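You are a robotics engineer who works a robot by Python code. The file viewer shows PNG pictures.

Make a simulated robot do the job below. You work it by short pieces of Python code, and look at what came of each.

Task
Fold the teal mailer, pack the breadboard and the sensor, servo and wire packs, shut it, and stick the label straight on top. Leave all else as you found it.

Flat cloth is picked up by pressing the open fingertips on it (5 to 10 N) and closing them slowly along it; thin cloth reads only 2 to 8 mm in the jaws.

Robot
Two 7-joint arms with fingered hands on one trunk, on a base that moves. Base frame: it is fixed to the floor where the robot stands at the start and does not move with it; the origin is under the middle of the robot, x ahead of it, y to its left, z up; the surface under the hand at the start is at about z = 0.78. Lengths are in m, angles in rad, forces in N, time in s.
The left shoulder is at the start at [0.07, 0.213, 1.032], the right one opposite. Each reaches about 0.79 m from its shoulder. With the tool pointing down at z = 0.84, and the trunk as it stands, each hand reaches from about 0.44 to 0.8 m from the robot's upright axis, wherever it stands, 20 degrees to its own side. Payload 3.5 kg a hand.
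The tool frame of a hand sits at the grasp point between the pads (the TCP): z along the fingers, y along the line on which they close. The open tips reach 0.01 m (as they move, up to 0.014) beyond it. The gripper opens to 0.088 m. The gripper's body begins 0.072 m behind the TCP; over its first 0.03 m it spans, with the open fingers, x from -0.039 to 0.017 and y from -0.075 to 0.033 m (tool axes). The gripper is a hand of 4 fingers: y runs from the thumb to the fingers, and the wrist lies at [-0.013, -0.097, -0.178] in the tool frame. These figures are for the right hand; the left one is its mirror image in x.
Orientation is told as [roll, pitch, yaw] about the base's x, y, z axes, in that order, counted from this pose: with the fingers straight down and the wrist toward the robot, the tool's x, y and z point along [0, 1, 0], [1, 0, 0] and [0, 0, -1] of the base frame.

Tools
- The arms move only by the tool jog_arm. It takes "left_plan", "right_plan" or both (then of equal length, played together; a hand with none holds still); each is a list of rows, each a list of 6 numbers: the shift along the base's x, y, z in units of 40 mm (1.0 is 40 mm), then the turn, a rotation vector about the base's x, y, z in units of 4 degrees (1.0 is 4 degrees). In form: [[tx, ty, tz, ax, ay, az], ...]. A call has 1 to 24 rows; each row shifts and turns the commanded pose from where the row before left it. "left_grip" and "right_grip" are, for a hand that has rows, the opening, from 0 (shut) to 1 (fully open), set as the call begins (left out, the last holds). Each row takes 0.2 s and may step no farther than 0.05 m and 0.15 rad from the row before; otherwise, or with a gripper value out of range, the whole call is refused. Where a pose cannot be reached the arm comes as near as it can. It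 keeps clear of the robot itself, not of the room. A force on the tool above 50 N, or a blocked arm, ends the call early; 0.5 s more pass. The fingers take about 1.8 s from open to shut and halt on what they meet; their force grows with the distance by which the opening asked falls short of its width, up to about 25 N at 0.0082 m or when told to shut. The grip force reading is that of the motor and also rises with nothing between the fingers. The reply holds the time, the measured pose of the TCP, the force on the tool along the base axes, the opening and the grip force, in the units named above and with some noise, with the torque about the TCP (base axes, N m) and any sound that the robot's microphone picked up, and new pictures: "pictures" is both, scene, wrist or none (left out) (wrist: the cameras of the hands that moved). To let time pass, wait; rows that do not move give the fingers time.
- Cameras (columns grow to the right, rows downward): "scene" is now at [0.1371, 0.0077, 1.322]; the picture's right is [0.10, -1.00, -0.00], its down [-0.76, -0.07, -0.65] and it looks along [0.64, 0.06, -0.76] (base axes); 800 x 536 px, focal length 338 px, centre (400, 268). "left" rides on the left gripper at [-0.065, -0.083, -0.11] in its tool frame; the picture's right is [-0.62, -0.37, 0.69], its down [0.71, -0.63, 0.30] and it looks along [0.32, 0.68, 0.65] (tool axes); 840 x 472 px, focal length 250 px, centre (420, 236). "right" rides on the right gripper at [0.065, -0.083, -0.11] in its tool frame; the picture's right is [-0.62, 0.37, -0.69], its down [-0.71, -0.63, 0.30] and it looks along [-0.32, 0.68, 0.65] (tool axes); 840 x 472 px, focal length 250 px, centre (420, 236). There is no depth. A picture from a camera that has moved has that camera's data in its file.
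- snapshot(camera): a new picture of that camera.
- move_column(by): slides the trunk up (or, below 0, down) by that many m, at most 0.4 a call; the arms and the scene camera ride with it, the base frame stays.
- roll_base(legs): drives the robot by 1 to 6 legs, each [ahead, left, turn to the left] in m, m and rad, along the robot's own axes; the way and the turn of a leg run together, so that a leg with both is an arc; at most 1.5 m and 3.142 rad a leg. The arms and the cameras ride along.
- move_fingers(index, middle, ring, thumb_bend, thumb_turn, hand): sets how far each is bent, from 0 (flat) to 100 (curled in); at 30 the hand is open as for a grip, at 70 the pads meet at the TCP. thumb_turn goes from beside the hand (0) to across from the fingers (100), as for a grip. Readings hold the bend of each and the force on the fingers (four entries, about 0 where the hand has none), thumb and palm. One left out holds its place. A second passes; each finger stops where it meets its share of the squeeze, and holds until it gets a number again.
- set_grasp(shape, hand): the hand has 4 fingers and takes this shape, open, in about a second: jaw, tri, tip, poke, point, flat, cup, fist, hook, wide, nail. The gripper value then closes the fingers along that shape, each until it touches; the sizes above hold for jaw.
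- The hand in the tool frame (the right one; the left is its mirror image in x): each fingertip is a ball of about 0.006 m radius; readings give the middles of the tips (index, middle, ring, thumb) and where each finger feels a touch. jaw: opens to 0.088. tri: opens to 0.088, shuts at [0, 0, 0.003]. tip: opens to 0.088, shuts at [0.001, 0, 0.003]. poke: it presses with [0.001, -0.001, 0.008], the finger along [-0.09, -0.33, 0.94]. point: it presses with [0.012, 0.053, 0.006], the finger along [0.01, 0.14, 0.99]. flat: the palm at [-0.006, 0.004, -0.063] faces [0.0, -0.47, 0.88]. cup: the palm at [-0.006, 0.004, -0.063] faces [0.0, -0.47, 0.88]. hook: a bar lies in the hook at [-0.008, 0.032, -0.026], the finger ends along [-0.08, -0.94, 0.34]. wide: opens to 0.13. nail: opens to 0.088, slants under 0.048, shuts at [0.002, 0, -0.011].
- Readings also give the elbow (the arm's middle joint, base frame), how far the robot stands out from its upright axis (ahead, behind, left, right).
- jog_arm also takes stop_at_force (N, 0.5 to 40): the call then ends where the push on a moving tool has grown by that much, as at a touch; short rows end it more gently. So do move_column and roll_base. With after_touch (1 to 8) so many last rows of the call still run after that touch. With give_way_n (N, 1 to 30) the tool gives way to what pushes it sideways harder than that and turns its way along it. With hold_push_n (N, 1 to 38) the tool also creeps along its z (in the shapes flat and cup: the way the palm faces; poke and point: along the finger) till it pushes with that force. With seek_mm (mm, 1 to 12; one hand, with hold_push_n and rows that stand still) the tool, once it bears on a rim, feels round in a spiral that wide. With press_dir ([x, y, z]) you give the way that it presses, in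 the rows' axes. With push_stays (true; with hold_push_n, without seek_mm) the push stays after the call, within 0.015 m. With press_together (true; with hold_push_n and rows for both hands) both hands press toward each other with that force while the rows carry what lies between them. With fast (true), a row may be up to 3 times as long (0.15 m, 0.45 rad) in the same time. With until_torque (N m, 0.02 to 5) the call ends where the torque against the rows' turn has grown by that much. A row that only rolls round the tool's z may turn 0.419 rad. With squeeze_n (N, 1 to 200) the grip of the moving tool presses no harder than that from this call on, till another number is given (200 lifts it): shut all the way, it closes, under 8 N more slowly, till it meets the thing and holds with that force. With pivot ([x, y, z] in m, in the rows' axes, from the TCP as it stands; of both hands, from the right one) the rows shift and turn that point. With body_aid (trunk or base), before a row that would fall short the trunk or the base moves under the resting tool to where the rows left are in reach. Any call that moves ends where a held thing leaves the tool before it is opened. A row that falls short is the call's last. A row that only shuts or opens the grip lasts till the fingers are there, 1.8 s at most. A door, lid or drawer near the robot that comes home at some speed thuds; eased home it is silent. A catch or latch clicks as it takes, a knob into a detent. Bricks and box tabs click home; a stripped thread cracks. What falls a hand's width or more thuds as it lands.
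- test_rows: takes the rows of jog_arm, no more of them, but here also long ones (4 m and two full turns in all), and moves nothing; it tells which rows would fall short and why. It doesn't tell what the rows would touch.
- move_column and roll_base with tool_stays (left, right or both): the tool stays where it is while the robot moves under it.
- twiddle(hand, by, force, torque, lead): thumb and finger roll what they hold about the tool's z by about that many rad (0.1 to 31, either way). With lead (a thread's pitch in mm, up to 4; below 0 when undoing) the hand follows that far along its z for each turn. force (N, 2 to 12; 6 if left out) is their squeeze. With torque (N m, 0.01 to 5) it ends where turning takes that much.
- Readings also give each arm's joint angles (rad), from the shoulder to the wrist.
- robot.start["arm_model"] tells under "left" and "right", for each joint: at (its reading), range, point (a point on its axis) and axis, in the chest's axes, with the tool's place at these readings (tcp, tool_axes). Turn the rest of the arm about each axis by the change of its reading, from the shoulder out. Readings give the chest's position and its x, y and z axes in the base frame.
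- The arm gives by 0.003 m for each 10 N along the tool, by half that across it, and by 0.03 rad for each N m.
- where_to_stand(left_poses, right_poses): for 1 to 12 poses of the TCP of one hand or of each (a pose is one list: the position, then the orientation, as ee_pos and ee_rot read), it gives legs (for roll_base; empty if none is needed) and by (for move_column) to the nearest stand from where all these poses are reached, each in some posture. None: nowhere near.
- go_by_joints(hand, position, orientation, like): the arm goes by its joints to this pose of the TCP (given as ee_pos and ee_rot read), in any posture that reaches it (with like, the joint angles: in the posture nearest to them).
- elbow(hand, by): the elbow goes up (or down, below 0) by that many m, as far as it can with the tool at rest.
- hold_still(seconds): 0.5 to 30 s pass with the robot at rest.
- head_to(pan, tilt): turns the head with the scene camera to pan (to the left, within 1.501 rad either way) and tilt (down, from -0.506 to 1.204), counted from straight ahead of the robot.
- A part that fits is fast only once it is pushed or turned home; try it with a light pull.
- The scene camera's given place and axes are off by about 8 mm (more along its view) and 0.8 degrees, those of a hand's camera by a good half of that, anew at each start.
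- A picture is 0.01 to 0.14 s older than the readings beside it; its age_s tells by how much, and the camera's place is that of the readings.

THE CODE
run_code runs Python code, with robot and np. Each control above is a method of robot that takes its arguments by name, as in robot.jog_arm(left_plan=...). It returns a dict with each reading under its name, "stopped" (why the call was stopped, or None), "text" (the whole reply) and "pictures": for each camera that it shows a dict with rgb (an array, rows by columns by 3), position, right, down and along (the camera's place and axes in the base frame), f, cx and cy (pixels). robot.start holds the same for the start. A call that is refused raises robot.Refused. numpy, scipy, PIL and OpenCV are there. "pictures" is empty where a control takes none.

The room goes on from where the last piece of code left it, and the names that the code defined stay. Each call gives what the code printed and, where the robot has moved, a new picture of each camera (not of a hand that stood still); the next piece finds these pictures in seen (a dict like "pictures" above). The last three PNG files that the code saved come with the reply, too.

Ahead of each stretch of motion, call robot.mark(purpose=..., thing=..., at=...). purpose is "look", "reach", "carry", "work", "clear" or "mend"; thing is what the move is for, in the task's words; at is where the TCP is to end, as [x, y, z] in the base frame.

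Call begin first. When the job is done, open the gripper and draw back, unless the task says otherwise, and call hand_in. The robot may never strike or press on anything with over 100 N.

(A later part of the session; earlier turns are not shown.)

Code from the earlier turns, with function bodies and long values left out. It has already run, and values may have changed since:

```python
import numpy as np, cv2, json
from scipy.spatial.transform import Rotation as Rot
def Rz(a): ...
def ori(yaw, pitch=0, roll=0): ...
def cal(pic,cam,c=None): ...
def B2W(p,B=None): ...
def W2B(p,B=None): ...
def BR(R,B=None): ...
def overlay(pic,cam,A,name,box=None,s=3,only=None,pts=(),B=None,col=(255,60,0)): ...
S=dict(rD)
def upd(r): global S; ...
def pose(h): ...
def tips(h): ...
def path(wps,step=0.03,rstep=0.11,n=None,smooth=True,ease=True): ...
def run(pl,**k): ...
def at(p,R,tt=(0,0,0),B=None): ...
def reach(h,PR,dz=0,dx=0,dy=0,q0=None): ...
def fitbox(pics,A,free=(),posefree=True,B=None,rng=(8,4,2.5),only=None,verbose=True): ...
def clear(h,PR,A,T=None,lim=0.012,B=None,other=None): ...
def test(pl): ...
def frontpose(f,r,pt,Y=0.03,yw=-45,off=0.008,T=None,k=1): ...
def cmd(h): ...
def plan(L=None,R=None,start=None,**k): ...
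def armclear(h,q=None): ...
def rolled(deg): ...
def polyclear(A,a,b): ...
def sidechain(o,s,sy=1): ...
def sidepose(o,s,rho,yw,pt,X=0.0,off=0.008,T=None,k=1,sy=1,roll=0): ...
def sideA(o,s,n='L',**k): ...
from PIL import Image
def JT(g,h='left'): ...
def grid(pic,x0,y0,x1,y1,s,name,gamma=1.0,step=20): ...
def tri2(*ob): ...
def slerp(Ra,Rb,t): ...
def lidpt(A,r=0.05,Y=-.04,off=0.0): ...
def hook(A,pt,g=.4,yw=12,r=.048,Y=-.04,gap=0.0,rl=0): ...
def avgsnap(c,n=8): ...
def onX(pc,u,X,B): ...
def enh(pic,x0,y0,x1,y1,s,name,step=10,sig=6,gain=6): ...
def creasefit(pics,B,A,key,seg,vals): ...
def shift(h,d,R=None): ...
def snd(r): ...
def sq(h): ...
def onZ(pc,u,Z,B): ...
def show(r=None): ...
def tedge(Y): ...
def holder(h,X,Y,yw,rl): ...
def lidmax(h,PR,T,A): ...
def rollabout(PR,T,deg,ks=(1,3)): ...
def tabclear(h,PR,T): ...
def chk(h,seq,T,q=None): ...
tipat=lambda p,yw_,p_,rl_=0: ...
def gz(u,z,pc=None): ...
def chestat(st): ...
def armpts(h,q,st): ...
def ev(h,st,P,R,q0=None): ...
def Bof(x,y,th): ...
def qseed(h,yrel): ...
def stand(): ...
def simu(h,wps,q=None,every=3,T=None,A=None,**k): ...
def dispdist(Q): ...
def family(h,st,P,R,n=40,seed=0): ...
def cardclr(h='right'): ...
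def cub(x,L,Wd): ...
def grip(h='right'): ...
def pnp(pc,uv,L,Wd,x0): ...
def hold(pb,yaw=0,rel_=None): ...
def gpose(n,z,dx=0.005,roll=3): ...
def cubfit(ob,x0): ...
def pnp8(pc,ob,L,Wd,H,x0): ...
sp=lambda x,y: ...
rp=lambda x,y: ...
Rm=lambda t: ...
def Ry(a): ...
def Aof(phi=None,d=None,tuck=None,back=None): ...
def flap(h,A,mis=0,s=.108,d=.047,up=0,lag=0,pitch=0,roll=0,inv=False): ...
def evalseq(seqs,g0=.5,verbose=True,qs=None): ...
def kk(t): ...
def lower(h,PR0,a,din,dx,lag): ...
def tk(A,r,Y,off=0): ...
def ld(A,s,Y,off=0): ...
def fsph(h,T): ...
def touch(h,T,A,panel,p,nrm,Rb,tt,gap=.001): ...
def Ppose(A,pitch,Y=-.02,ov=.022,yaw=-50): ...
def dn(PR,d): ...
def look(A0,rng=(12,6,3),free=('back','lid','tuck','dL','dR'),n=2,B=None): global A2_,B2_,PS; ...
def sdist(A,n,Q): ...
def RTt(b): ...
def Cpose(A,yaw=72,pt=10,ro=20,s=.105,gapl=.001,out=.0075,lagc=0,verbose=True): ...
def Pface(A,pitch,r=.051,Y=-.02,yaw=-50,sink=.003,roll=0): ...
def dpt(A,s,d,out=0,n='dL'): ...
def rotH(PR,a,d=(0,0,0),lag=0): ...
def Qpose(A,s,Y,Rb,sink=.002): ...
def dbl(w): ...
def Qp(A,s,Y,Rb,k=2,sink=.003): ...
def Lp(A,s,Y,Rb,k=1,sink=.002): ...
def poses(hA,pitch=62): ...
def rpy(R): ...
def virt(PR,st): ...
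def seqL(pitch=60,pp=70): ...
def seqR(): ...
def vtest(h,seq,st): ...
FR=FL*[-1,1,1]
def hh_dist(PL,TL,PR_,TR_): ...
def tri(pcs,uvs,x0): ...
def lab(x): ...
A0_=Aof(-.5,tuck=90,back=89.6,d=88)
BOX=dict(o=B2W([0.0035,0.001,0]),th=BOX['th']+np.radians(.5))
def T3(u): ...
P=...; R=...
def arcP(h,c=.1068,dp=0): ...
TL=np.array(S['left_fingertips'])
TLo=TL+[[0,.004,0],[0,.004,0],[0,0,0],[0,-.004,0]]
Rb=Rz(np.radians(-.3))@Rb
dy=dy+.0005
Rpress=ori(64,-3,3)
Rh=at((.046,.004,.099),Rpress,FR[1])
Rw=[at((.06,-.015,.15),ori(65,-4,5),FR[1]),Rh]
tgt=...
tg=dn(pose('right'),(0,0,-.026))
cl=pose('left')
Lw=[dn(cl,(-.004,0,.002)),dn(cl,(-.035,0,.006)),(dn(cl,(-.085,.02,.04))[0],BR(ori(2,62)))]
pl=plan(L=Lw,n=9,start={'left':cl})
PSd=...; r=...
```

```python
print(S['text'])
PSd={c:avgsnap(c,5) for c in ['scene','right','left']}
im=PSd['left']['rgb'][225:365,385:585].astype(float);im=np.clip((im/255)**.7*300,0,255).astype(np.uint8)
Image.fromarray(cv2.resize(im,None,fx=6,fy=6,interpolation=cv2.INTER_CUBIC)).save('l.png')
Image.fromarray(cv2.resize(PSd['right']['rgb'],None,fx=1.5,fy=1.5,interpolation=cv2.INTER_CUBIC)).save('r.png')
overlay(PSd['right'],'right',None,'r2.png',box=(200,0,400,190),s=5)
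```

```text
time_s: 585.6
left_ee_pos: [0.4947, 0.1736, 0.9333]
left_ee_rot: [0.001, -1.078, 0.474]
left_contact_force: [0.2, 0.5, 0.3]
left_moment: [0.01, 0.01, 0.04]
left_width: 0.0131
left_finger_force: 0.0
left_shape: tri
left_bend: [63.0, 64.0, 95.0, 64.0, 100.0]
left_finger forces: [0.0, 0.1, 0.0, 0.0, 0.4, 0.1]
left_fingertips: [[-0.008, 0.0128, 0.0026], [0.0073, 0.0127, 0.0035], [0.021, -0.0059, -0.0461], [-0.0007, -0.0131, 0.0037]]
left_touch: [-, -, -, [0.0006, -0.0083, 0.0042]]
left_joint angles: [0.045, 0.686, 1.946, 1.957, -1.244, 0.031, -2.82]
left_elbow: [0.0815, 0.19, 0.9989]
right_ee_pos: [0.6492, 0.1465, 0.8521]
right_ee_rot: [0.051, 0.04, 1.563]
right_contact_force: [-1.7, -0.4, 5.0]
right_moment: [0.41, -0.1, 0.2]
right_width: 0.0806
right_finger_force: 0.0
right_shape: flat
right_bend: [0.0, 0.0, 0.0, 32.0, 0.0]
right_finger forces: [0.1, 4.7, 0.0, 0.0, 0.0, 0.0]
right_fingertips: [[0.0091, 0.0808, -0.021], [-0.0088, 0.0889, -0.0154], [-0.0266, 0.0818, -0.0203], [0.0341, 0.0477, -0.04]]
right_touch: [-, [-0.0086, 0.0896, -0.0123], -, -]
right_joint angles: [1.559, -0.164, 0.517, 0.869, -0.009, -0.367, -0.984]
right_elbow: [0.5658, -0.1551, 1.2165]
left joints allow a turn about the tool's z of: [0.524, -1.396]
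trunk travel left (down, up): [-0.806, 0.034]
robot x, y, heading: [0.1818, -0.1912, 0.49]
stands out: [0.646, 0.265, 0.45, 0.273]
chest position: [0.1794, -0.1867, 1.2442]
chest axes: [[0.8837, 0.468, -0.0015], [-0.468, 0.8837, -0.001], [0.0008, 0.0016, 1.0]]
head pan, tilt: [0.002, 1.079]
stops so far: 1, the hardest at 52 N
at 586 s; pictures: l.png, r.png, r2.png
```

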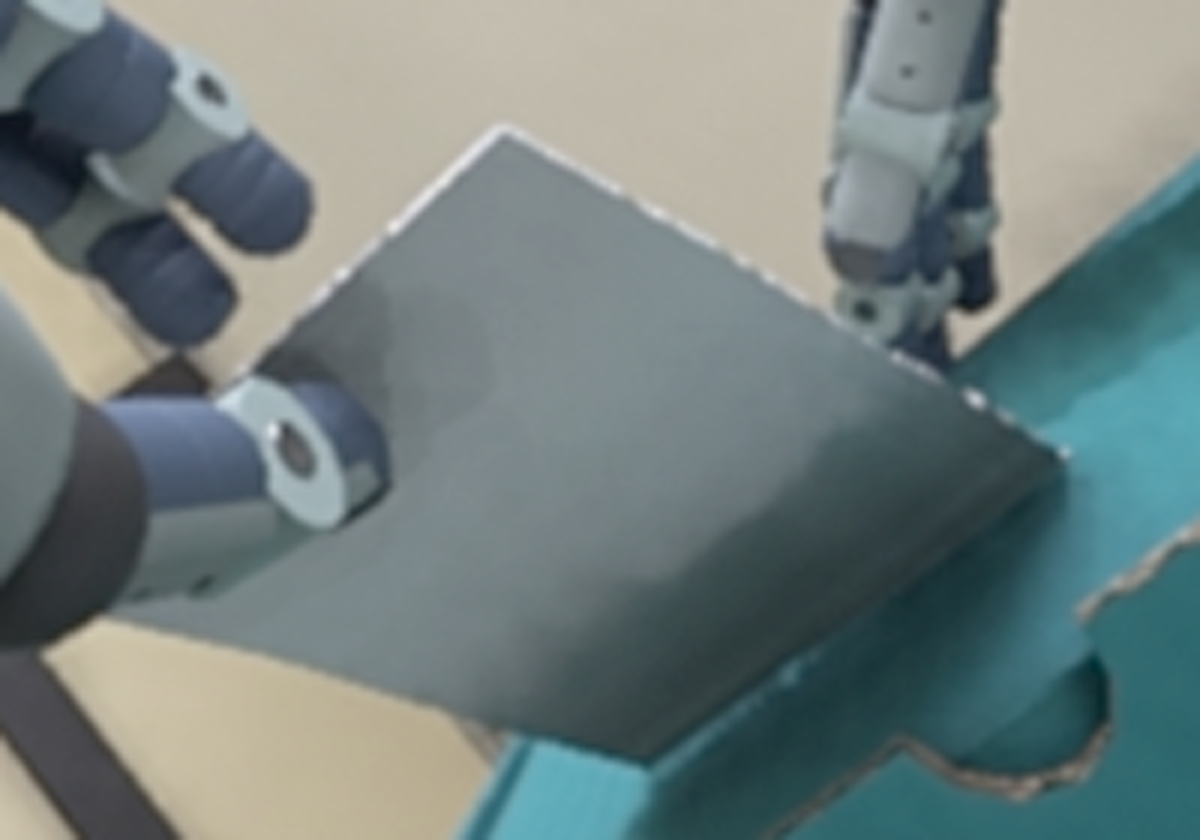

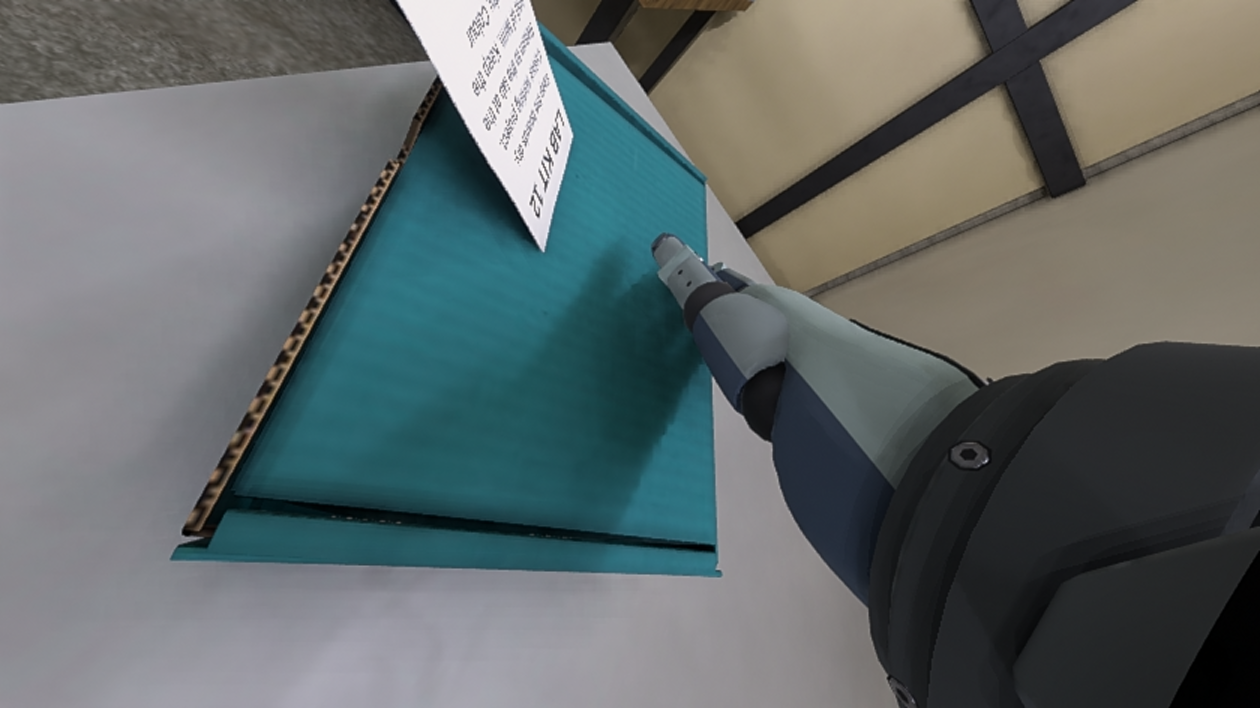

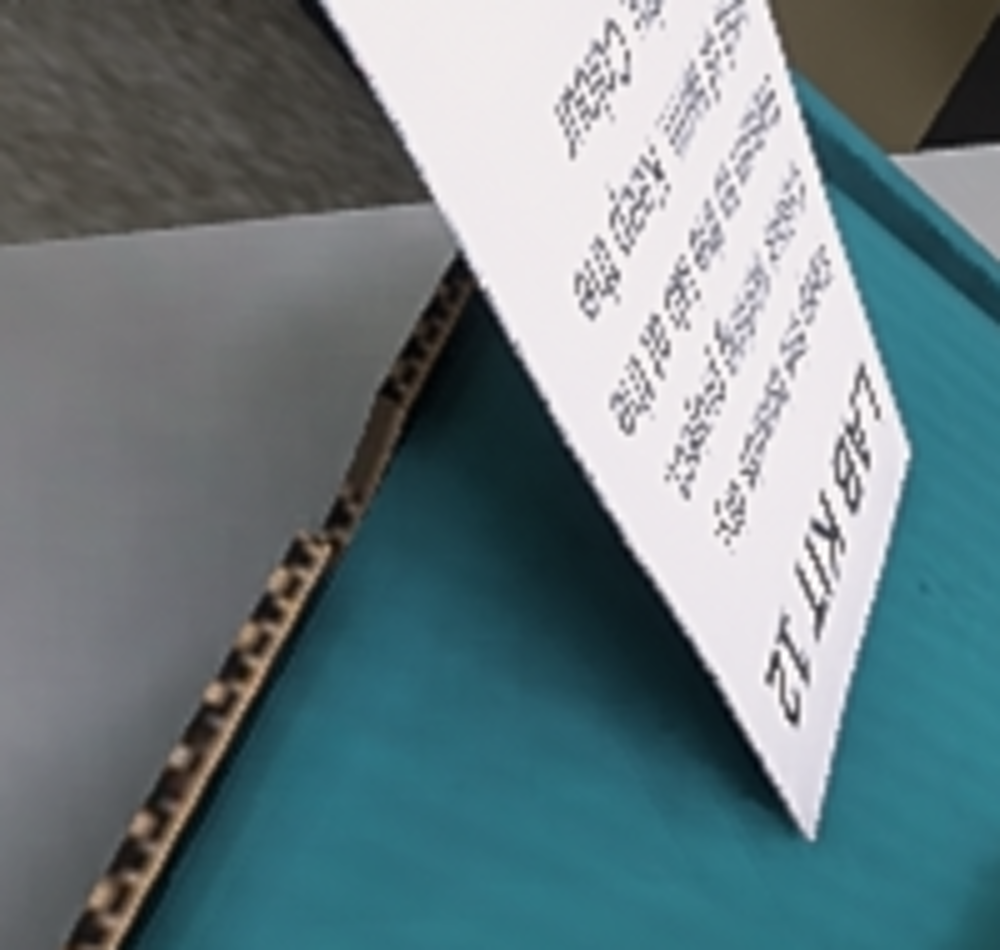

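```python
pcs=[cal(PSd[c],c) for c in ['scene','right','left']];P,R=pose('left')
overlay(PSd['scene'],'scene',None,'s.png',box=(265,190,405,290),s=8)
obs={'FL':([265+287/7,170+481/7],[200+912/5,450/5],[385+648/6,225+765/6]),'FR':([265+528/7,170+495/7],[200+812/5,843/5],[385+1070/6,225+455/6])}
for k,u in obs.items():
    x,e=tri(pcs,u,P);print(k,W2B(x).round(4),round(e,2),((x-P)@R).round(4))
x,e=tri([pcs[0],pcs[2]],([265+455/7,170+641/7],[385+503/6,225+127/6]),P);print('NR',W2B(x).round(4),round(e,2),((x-P)@R).round(4))
Bg=dict(o=B2W([-.027,0,0]),th=BOX['th'])
Bq,Aq=fitbox([(c,PSd[c]) for c in ['scene','right','left']],Aof(-.8,tuck=90,back=89.6,d=88),free=(),only=['front','lid','oL','oR','back'],rng=(12,6,3),B=Bg);print(Bq,W2B(Bq['o']),np.degrees(Bq['th']))
overlay(PSd['right'],'right',Aq,'r.png',box=(90,0,560,420),s=2.5,B=Bq,only=['front','lid','oL','oR','back','sL','sR'])
overlay(PSd['scene'],'scene',Aq,'s2.png',box=(180,170,420,320),s=5,B=Bq,only=['front','lid','oL','oR','back','base'])
print(W2B(tips('right'),Bq).round(4))
```

```text
FL [-0.0485  0.0609  0.0765] 0.57 [ 0.0386 -0.0259  0.1081]
FR [-0.0478 -0.0155  0.0745] 1.3 [-0.0378 -0.0287  0.1071]
NR [-0.1392 -0.0169  0.1441] 0.83 [-0.0358 -0.0106 -0.0063]
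fit: shift [ 0.0005 -0.0027] turn 0.63 {} med 0.49 {'front': 44, 'back': 50, 'lid': 69, 'oL': 56, 'oR': 44}
{'o': array([0.5978, 0.1976, 0.7828]), 'th': np.float64(0.44834064990214356)} [-0.0265 -0.0027  0.    ] 25.688027023545253
[[ 0.0529  0.0084  0.0875]
 [ 0.0722  0.0077  0.0807]
 [ 0.0853 -0.0065  0.0849]
 [ 0.0172 -0.01    0.109 ]]
at 586 s; pictures: s.png, r.png, s2.png
```

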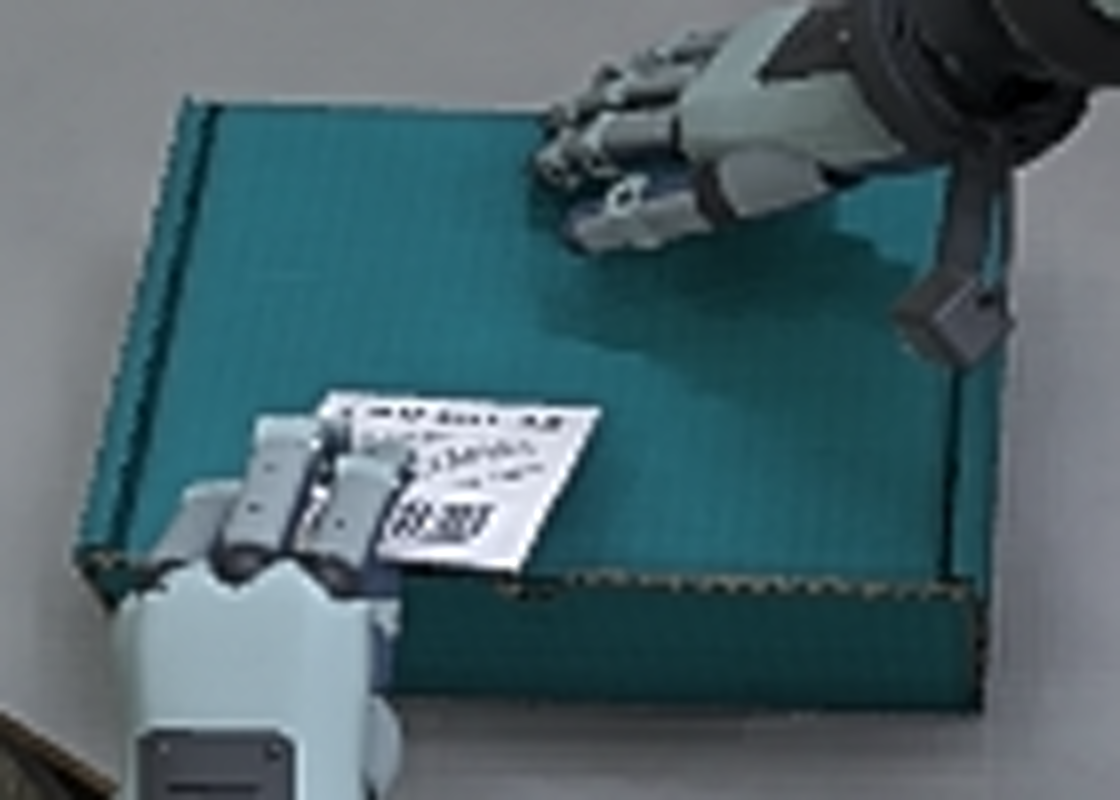

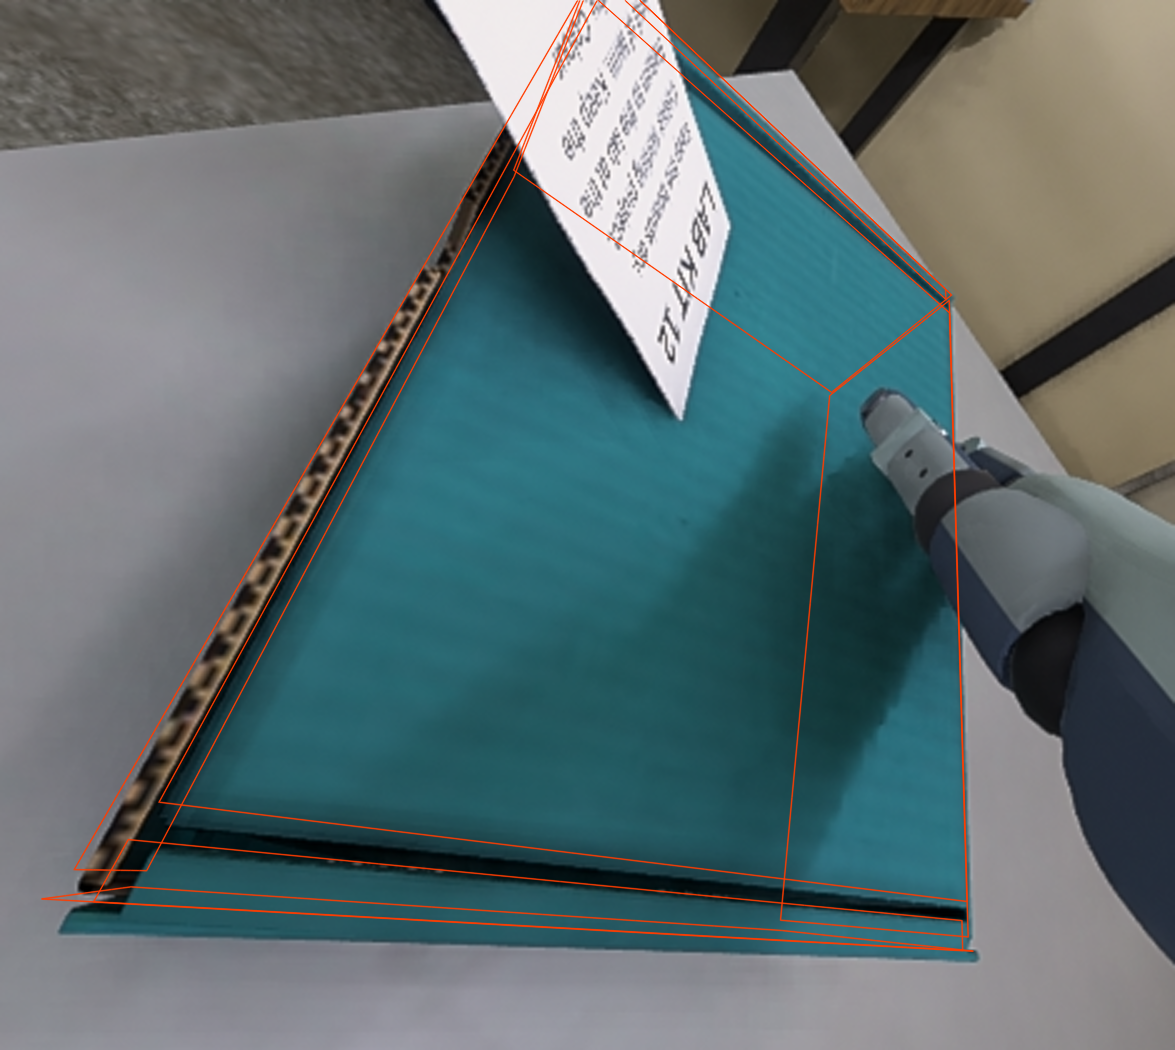

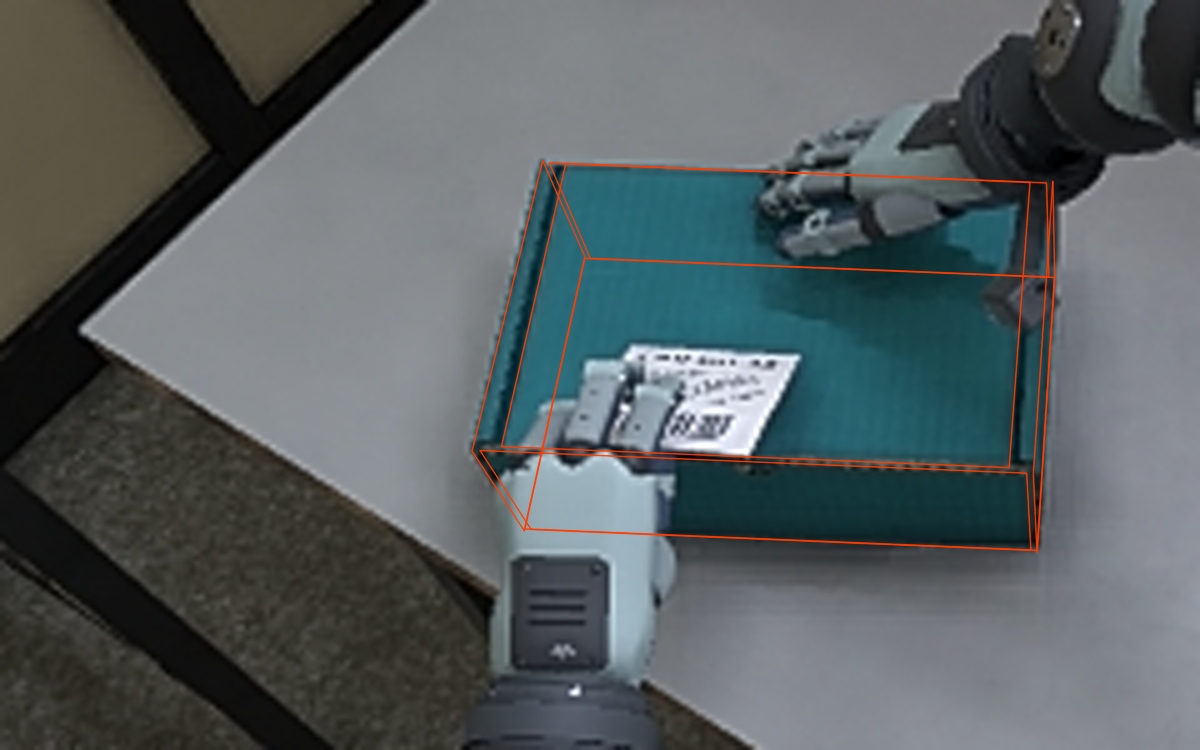

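```python
BOX=dict(o=B2W([.002,0,0],Bq),th=Bq['th'])
robot.mark(purpose='mend',thing='label',at=P.tolist())
r=upd(robot.jog_arm(left_plan=[[0]*6],left_grip=0,squeeze_n=5));show(r);print(r['left_fingertips'],r.get('left_touch'))
PSe={c:avgsnap(c,2) for c in ['scene','left']}
overlay(PSe['left'],'left',None,'l.png',box=(385,215,585,365),s=5)
```

```text
t 586.7 stopped: None left_mean force: [-0.18, -0.18, 0.0] right_mean force: [-2.36, -0.85, 4.61]
  left B [-0.105   0.0228  0.1504] F [-0.2 -0.2 -0.8] w 0.0003 ff [1.7, 2.2, 0.0, 0.0, 1.8, 0.1] q [ 0.04  0.68  1.95  1.96 -1.24  0.03 -2.82]
  right B [ 0.0223 -0.0684  0.069 ] F [-2.7  0.9  4.4] w 0.0806 ff [0.0, 4.5, 0.0, 0.1, 0.1, 0.0] q [ 1.56 -0.17  0.52  0.87 -0.01 -0.37 -0.98]
[[-0.0065, 0.0047, 0.0027], [0.0081, 0.004, 0.0029], [0.0214, -0.0058, -0.0483], [-0.0005, -0.0049, 0.0022]] [[-0.0075, 0.0015, 0.002], [0.007, 0.0003, 0.0019], None, [0.0008, 0.0002, 0.0033]]
at 587 s; pictures: scene, left, l.png
```

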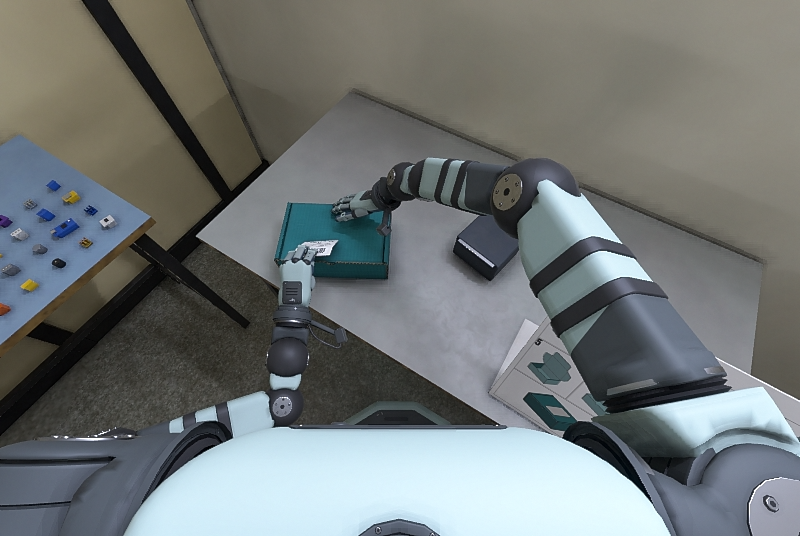

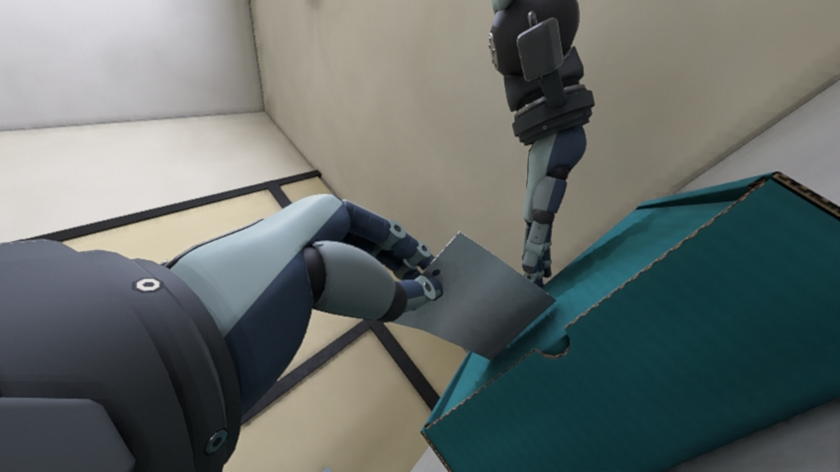

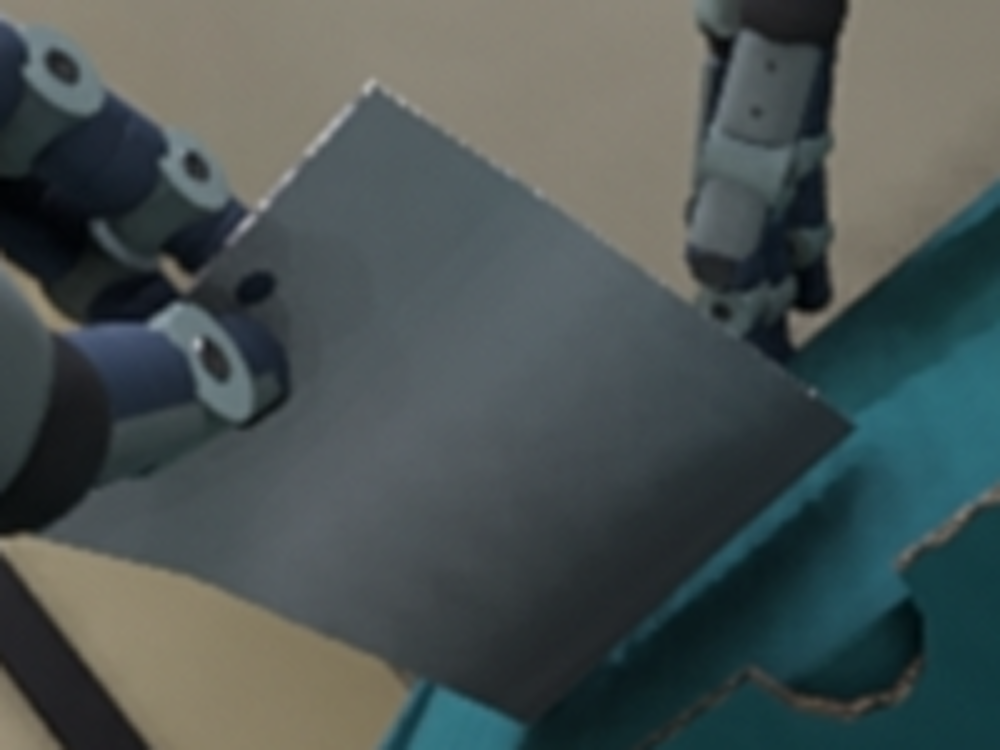

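```python
cl,cr=pose('left'),pose('right');TL=np.array(S['left_fingertips'])
Hov=at((-.027,-.001,.158),ori(2,70,-1))
Lw=[at((-.100,.021,.164),ori(1.5,66)),at((-.06,.009,.166),ori(2,70,-1)),Hov]
Rw=[dn(cr,(0,0,.02)),at((.078,-.02,.14),ori(64,-4,4),FR[1]),at((.078,-.035,.185),ori(64,-6,6),FR[1])]
LT=np.array([[0.040,-0.04,0.100],[-0.036,-0.03,0.102]])
for a_,b_ in zip(path([cl]+Lw,n=9),path([cr]+Rw,n=9)): print(W2B(a_[0]+LT@a_[1].T).round(3).tolist(),W2B(b_[0]+FR@b_[1].T)[[1,3]].round(3).tolist(),hh_dist(a_,TL,b_,FR))
pl=plan(L=Lw,R=Rw,n=9,start={'left':cl,'right':cr})
if test(pl):
    robot.mark(purpose='mend',thing='label',at=Hov[0].tolist())
    r=run(pl);print(r['left_fingertips'],r.get('left_touch'))
    PSc={c:avgsnap(c,4) for c in ['scene','left','right']};P,R=pose('left')
    overlay(PSc['right'],'right',None,'r.png',box=(150,40,470,360),s=4)
    overlay(PSc['scene'],'scene',None,'s.png',box=(265,180,405,290),s=8)
    overlay(PSc['left'],'left',None,'l.png',box=(440,220,600,380),s=6)
```

```text
[[-0.037, 0.065, 0.068], [-0.028, -0.011, 0.076]] [[0.07, 0.007, 0.082], [0.016, -0.01, 0.109]] f0-cam 0.113
[[-0.034, 0.064, 0.075], [-0.026, -0.011, 0.083]] [[0.07, 0.007, 0.089], [0.016, -0.01, 0.116]] f0-cam 0.113
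[[-0.027, 0.063, 0.086], [-0.019, -0.013, 0.094]] [[0.07, 0.007, 0.104], [0.016, -0.01, 0.131]] tip0-tip3 0.108
[[-0.018, 0.061, 0.089], [-0.01, -0.015, 0.098]] [[0.072, 0.001, 0.116], [0.018, -0.016, 0.143]] tip0-tip3 0.101
[[-0.004, 0.057, 0.091], [0.004, -0.019, 0.1]] [[0.076, -0.01, 0.127], [0.022, -0.027, 0.155]] tip0-tip3 0.093
[[0.011, 0.053, 0.093], [0.019, -0.023, 0.102]] [[0.078, -0.019, 0.138], [0.024, -0.036, 0.167]] tip0-tip3 0.084
[[0.024, 0.049, 0.093], [0.032, -0.027, 0.103]] [[0.078, -0.025, 0.151], [0.025, -0.042, 0.181]] tip0-tip3 0.076
[[0.035, 0.046, 0.091], [0.043, -0.03, 0.101]] [[0.079, -0.03, 0.164], [0.026, -0.046, 0.195]] tip0-tip3 0.071
[[0.047, 0.042, 0.087], [0.055, -0.034, 0.097]] [[0.078, -0.034, 0.178], [0.026, -0.05, 0.21]] tip0-tip3 0.070
[[0.052, 0.041, 0.086], [0.06, -0.035, 0.096]] [[0.078, -0.035, 0.185], [0.026, -0.052, 0.217]] f0-tip3 0.069
9 rows: ok
t 589.2 stopped: None
  left B [-0.0258 -0.0027  0.1569] F [ 0.6  0.1 -0.1] w 0.0 ff [2.3, 3.0, 0.0, 0.1, 4.4, 0.0] q [ 0.21  0.48  2.    1.62 -1.18 -0.05 -2.7 ]
  right B [ 0.0314 -0.115   0.1774] F [ 0.4 -0.6  0.3] w 0.0806 ff [0.0, 0.1, 0.0, 0.0, 0.1, 0.0] q [ 1.87 -0.04  0.54  1.1   0.02 -0.55 -0.91]
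[[-0.0065, 0.0047, 0.0027], [0.007, 0.0026, 0.0052], [0.0207, -0.0036, -0.0538], [0.0004, -0.005, 0.0034]] [[-0.008, 0.0011, 0.0027], [0.0065, -0.0008, 0.0031], None, [0.0013, -0.0007, 0.0034]]
at 589 s; pictures: scene, right, left, r.png, s.png, l.png
```

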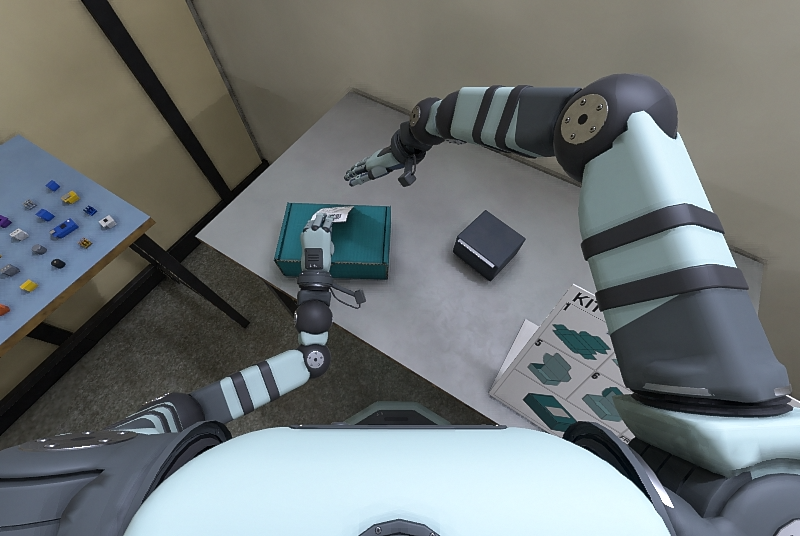

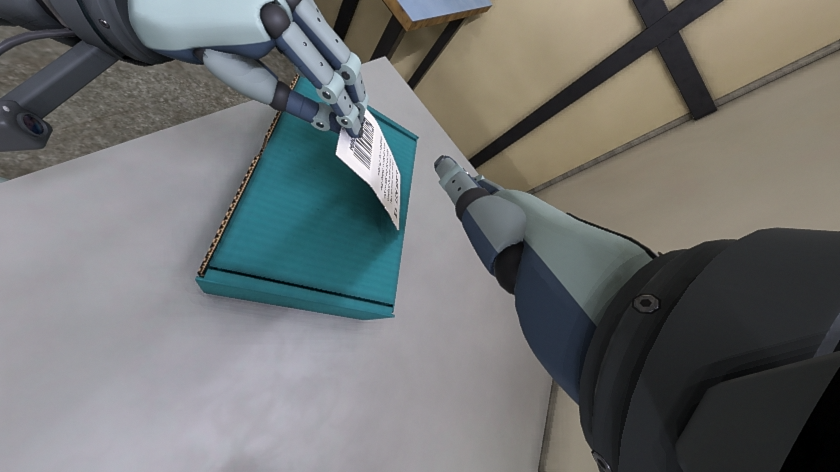

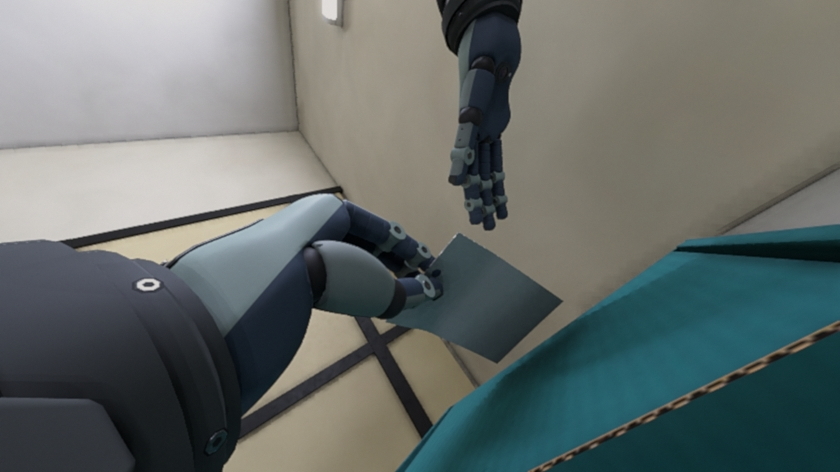

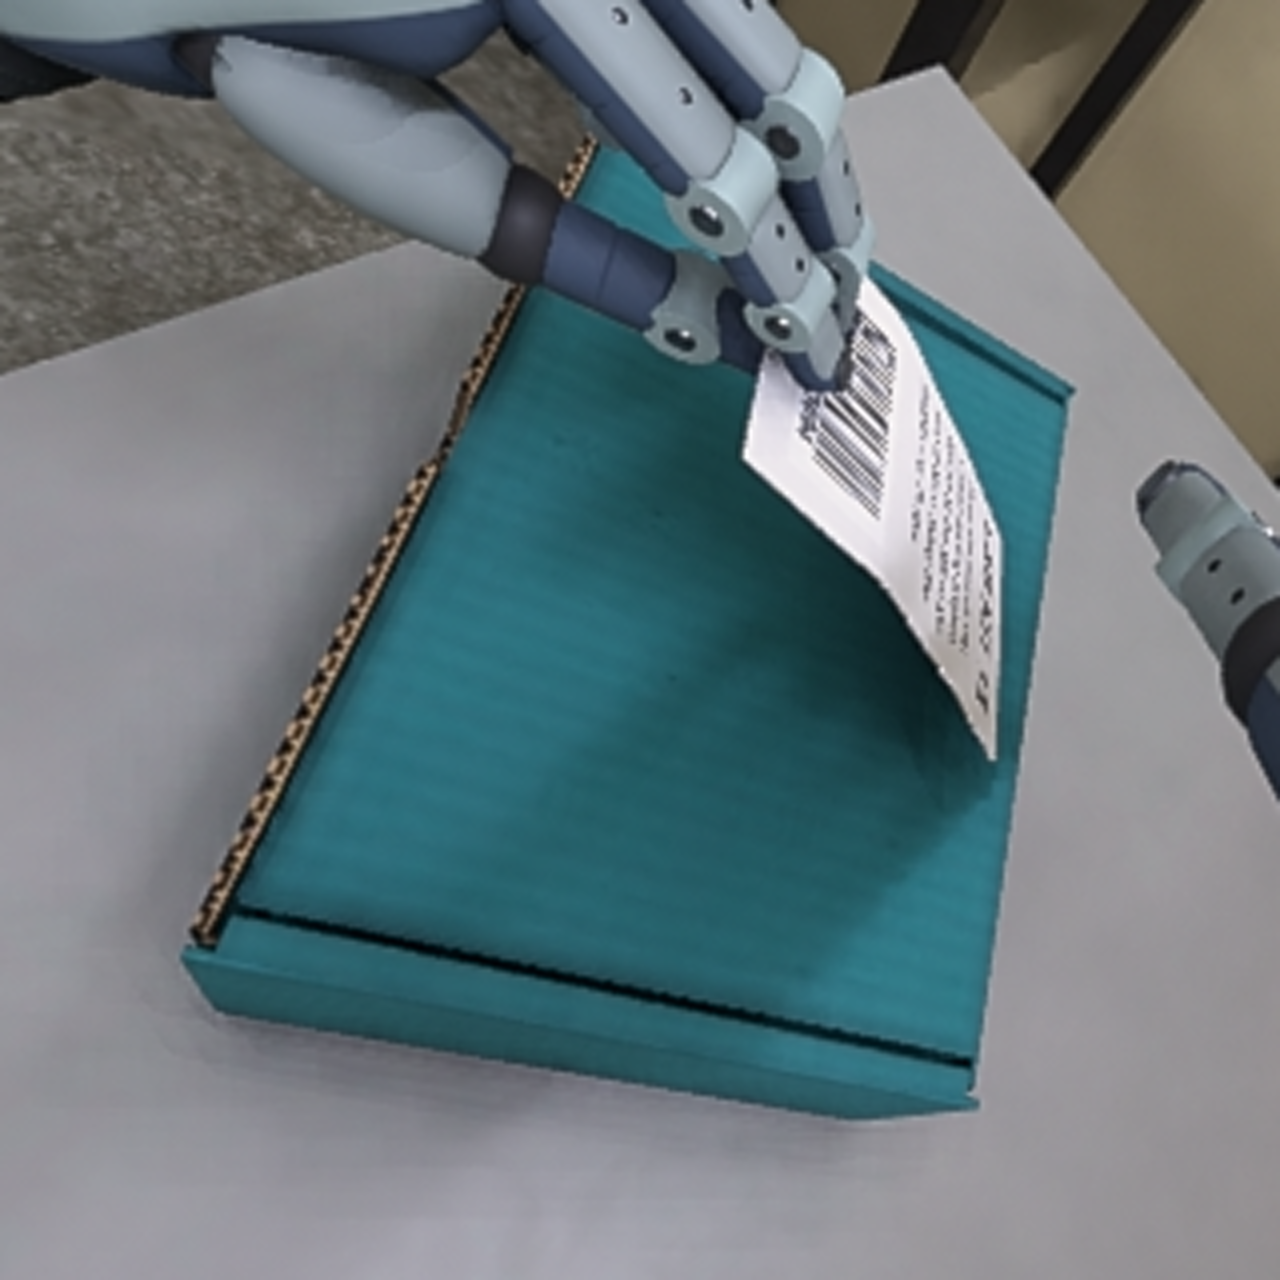

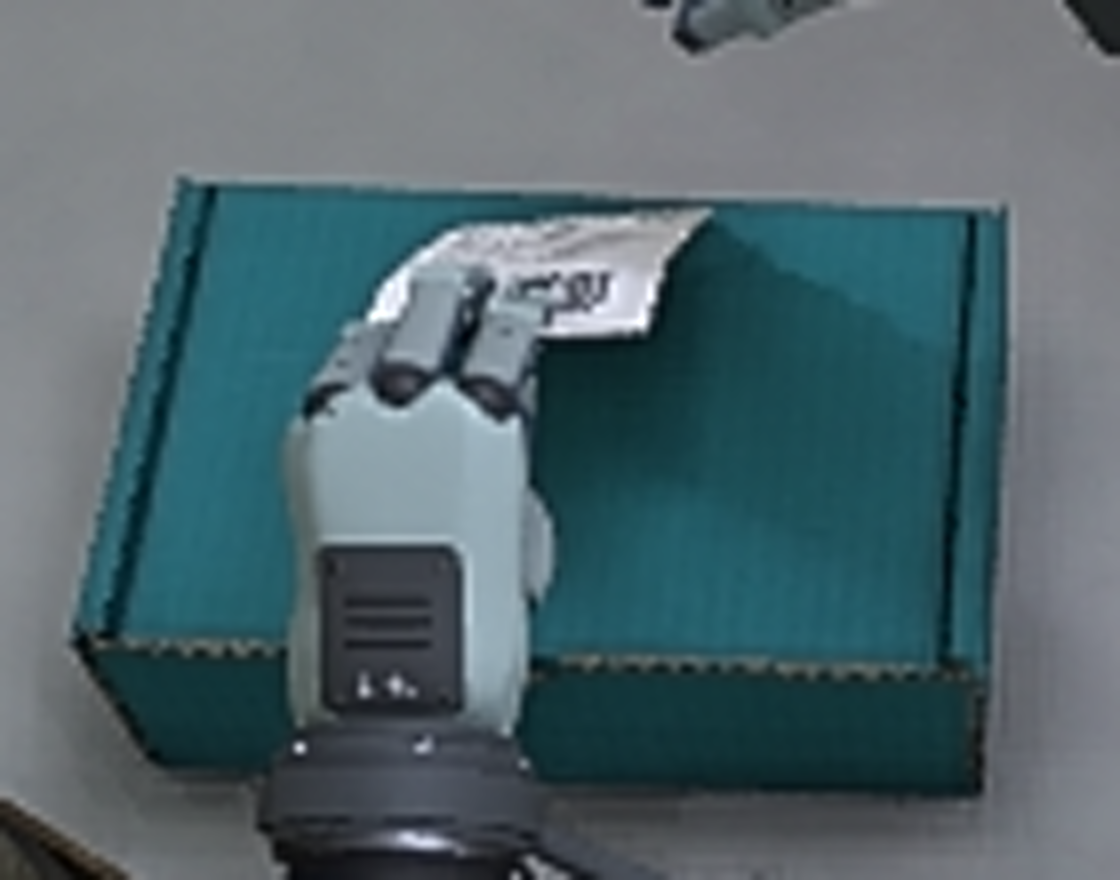

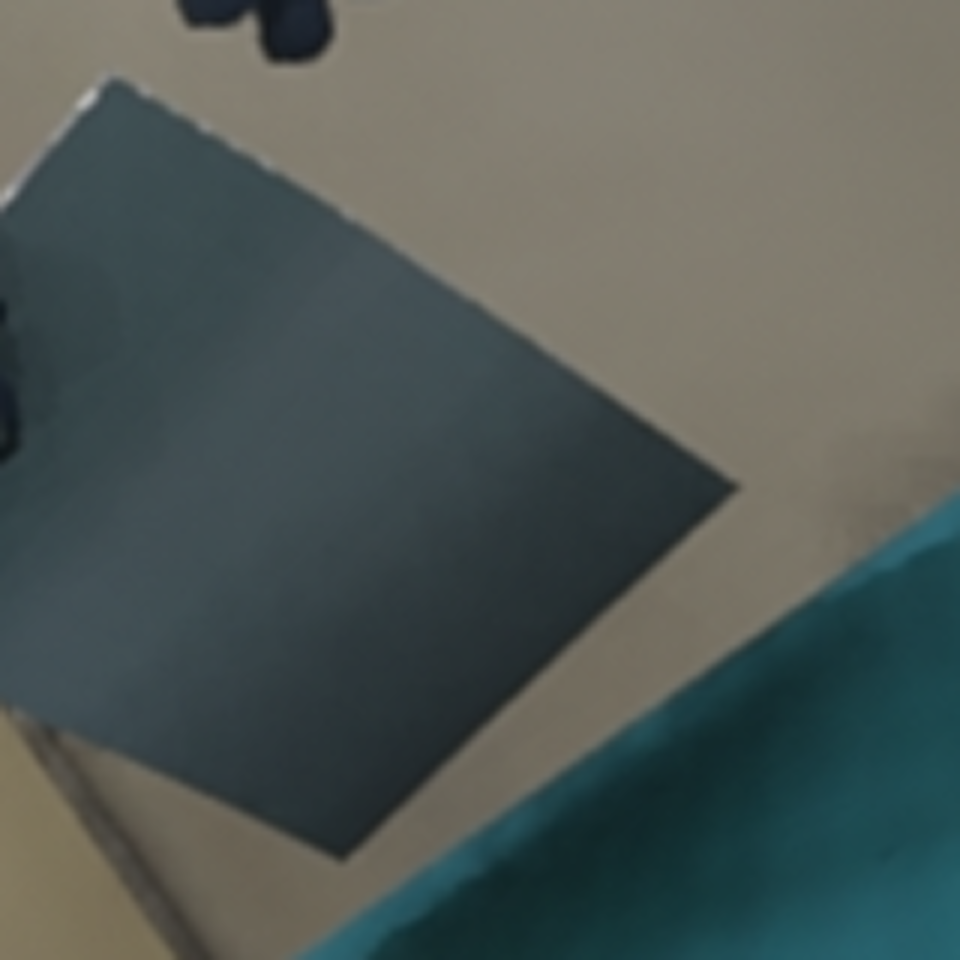

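```python
pcs=[cal(PSc[c],c) for c in ['scene','right','left']]
bo={'backL':([265+182/8,180+178/8],[150+1076/4,40+390/4]),'backR':([265+1007/8,180+203/8],[150+980/4,40+1103/4]),'frontR':([265+985/8,180+672/8],[150+184/4,40+951/4])}
BB={k:W2B(tri(pcs[:2],u,P)[0]) for k,u in bo.items()};print(BB)
e1=BB['backL']-BB['backR'];e2=BB['backR']-BB['frontR'];an=[np.degrees(np.arctan2(-e1[0],e1[1])),np.degrees(np.arctan2(e2[1],e2[0]))];print(an,(BB['backL']+BB['frontR'])/2)
obs={'FL':([265+456/8,180+229/8],[150+1002/4,40+540/4],[440+343/6,220+862/6]),'FR':([265+715/8,180+208/8],[150+996/4,40+765/4],[440+741/6,220+487/6]),'NR':([265+648/8,180+335/8],[150+741/4,40+458/4],[440+113/6,220+73/6])}
for k,u in obs.items():
    for sel in [(0,1,2),(0,1),(1,2)]:
        x,e=tri([pcs[i] for i in sel],[u[i] for i in sel],P+[.05,0,-.03]);print(k,sel,W2B(x).round(4),round(e,2),'tool',((x-P)@R).round(4))
```

```text
{'backL': array([0.0824, 0.126 , 0.0757]), 'backR': array([ 0.0839, -0.1234,  0.0756]), 'frontR': array([-0.0781, -0.1249,  0.0783])}
[np.float64(0.356414568647737), np.float64(0.49922078244596296)] [0.0021 0.0005 0.077 ]
FL (0, 1, 2) [0.0585 0.0379 0.0862] 0.31 tool [ 0.0387 -0.0365  0.1045]
FL (0, 1) [0.0586 0.0374 0.0863] 0.31 tool [ 0.0382 -0.0364  0.1045]
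FL (1, 2) [0.0588 0.0381 0.0862] 0.3 tool [ 0.0389 -0.0364  0.1048]
FR (0, 1, 2) [ 0.0647 -0.038   0.0934] 1.52 tool [-0.0375 -0.0298  0.1057]
FR (0, 1) [ 0.0655 -0.039   0.0916] 0.16 tool [-0.0384 -0.0312  0.1071]
FR (1, 2) [ 0.0649 -0.0379  0.0933] 1.56 tool [-0.0374 -0.0297  0.106 ]
NR (0, 1, 2) [-0.0281 -0.0381  0.1601] 0.84 tool [-0.0354  0.0013 -0.0043]
NR (0, 1) [-0.0279 -0.0386  0.1598] 0.28 tool [-0.0358  0.001  -0.004 ]
NR (1, 2) [-0.028  -0.0381  0.1602] 0.89 tool [-0.0353  0.0013 -0.0042]
at 589 s; pictures: none, as the robot has not moved
```

```python
BOX=dict(o=B2W([0.0021,0.0005,0]),th=BOX['th']+np.radians(.4))
C3={k:W2B(T3(u)) for k,u in obs.items()};print(C3)
a=C3['FL']-C3['FR'];a/=np.linalg.norm(a);d=C3['FR']-C3['NR'];d/=np.linalg.norm(d);print(np.degrees(a@d))
a2=a-.7*(a@d)*d;a2/=np.linalg.norm(a2)
Rc=Rot.from_rotvec(np.cross(a2,[0,1,0]));print(np.degrees(Rc.as_rotvec()),Rc.apply(d))
Fc=(C3['FL']+C3['FR'])/2;Pb=W2B(P);Rb=Rz(BOX['th']).T@R
Ft=Rb.T@(Fc-Pb);Rb2=Rc.as_matrix()@Rb;print(Ft,np.linalg.norm(Ft))
tg=at((.058,0,.083),Rb2,Ft);print(W2B(tg[0]),Pb,reach('left',tg))
pl=plan(L=[tg],n=4,start={'left':(P,R)})
if test(pl):
    robot.mark(purpose='mend',thing='label',at=tg[0].tolist())
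    r=run(pl)
    PSc={c:avgsnap(c,4) for c in ['scene','left','right']}
    P,R=pose('left');print(W2B(P)-W2B(tg[0]),np.degrees(Rot.from_matrix(R@tg[1].T).as_rotvec()))
    overlay(PSc['right'],'right',None,'r.png',box=(315,100,435,250),s=7)
    overlay(PSc['scene'],'scene',None,'s.png',box=(295,190,375,240),s=12)
    overlay(PSc['left'],'left',None,'l.png',box=(440,220,600,380),s=6)
```

```text
{'FL': array([0.0567, 0.0367, 0.0863]), 'FR': array([ 0.0627, -0.0394,  0.0925]), 'NR': array([-0.0304, -0.0386,  0.1599])}
-1.3121034133269631
[ 5.1799  0.     -3.7559] [ 0.8092 -0.0069 -0.5874]
[ 0.0002 -0.0335  0.1055] 0.1106447719748656
[-0.0297 -0.002   0.1504] [-0.0279 -0.003   0.1569] ('0.28', array([ 0.1934,  0.5246,  2.0401,  1.6227, -1.0715, -0.1086, -2.7207]))
4 rows: ok
t 590.3 stopped: None
  left B [-0.0298 -0.0005  0.149 ] F [-1.  0.  0.] w 0.0 ff [2.2, 2.8, 0.1, 0.0, 4.4, 0.1] q [ 0.23  0.55  1.97  1.62 -1.13 -0.09 -2.69]
  right B [ 0.0284 -0.1155  0.1773] F [ 0.2 -0.4  0.3] w 0.0806 ff [0.0, 0.0, 0.0, 0.1, 0.0, 0.0] q [ 1.87 -0.04  0.54  1.1   0.02 -0.55 -0.91]
[-0.0001  0.0015 -0.0014] [-0.0976 -0.2818 -0.1647]
at 590 s; pictures: scene, left, r.png, s.png, l.png
```

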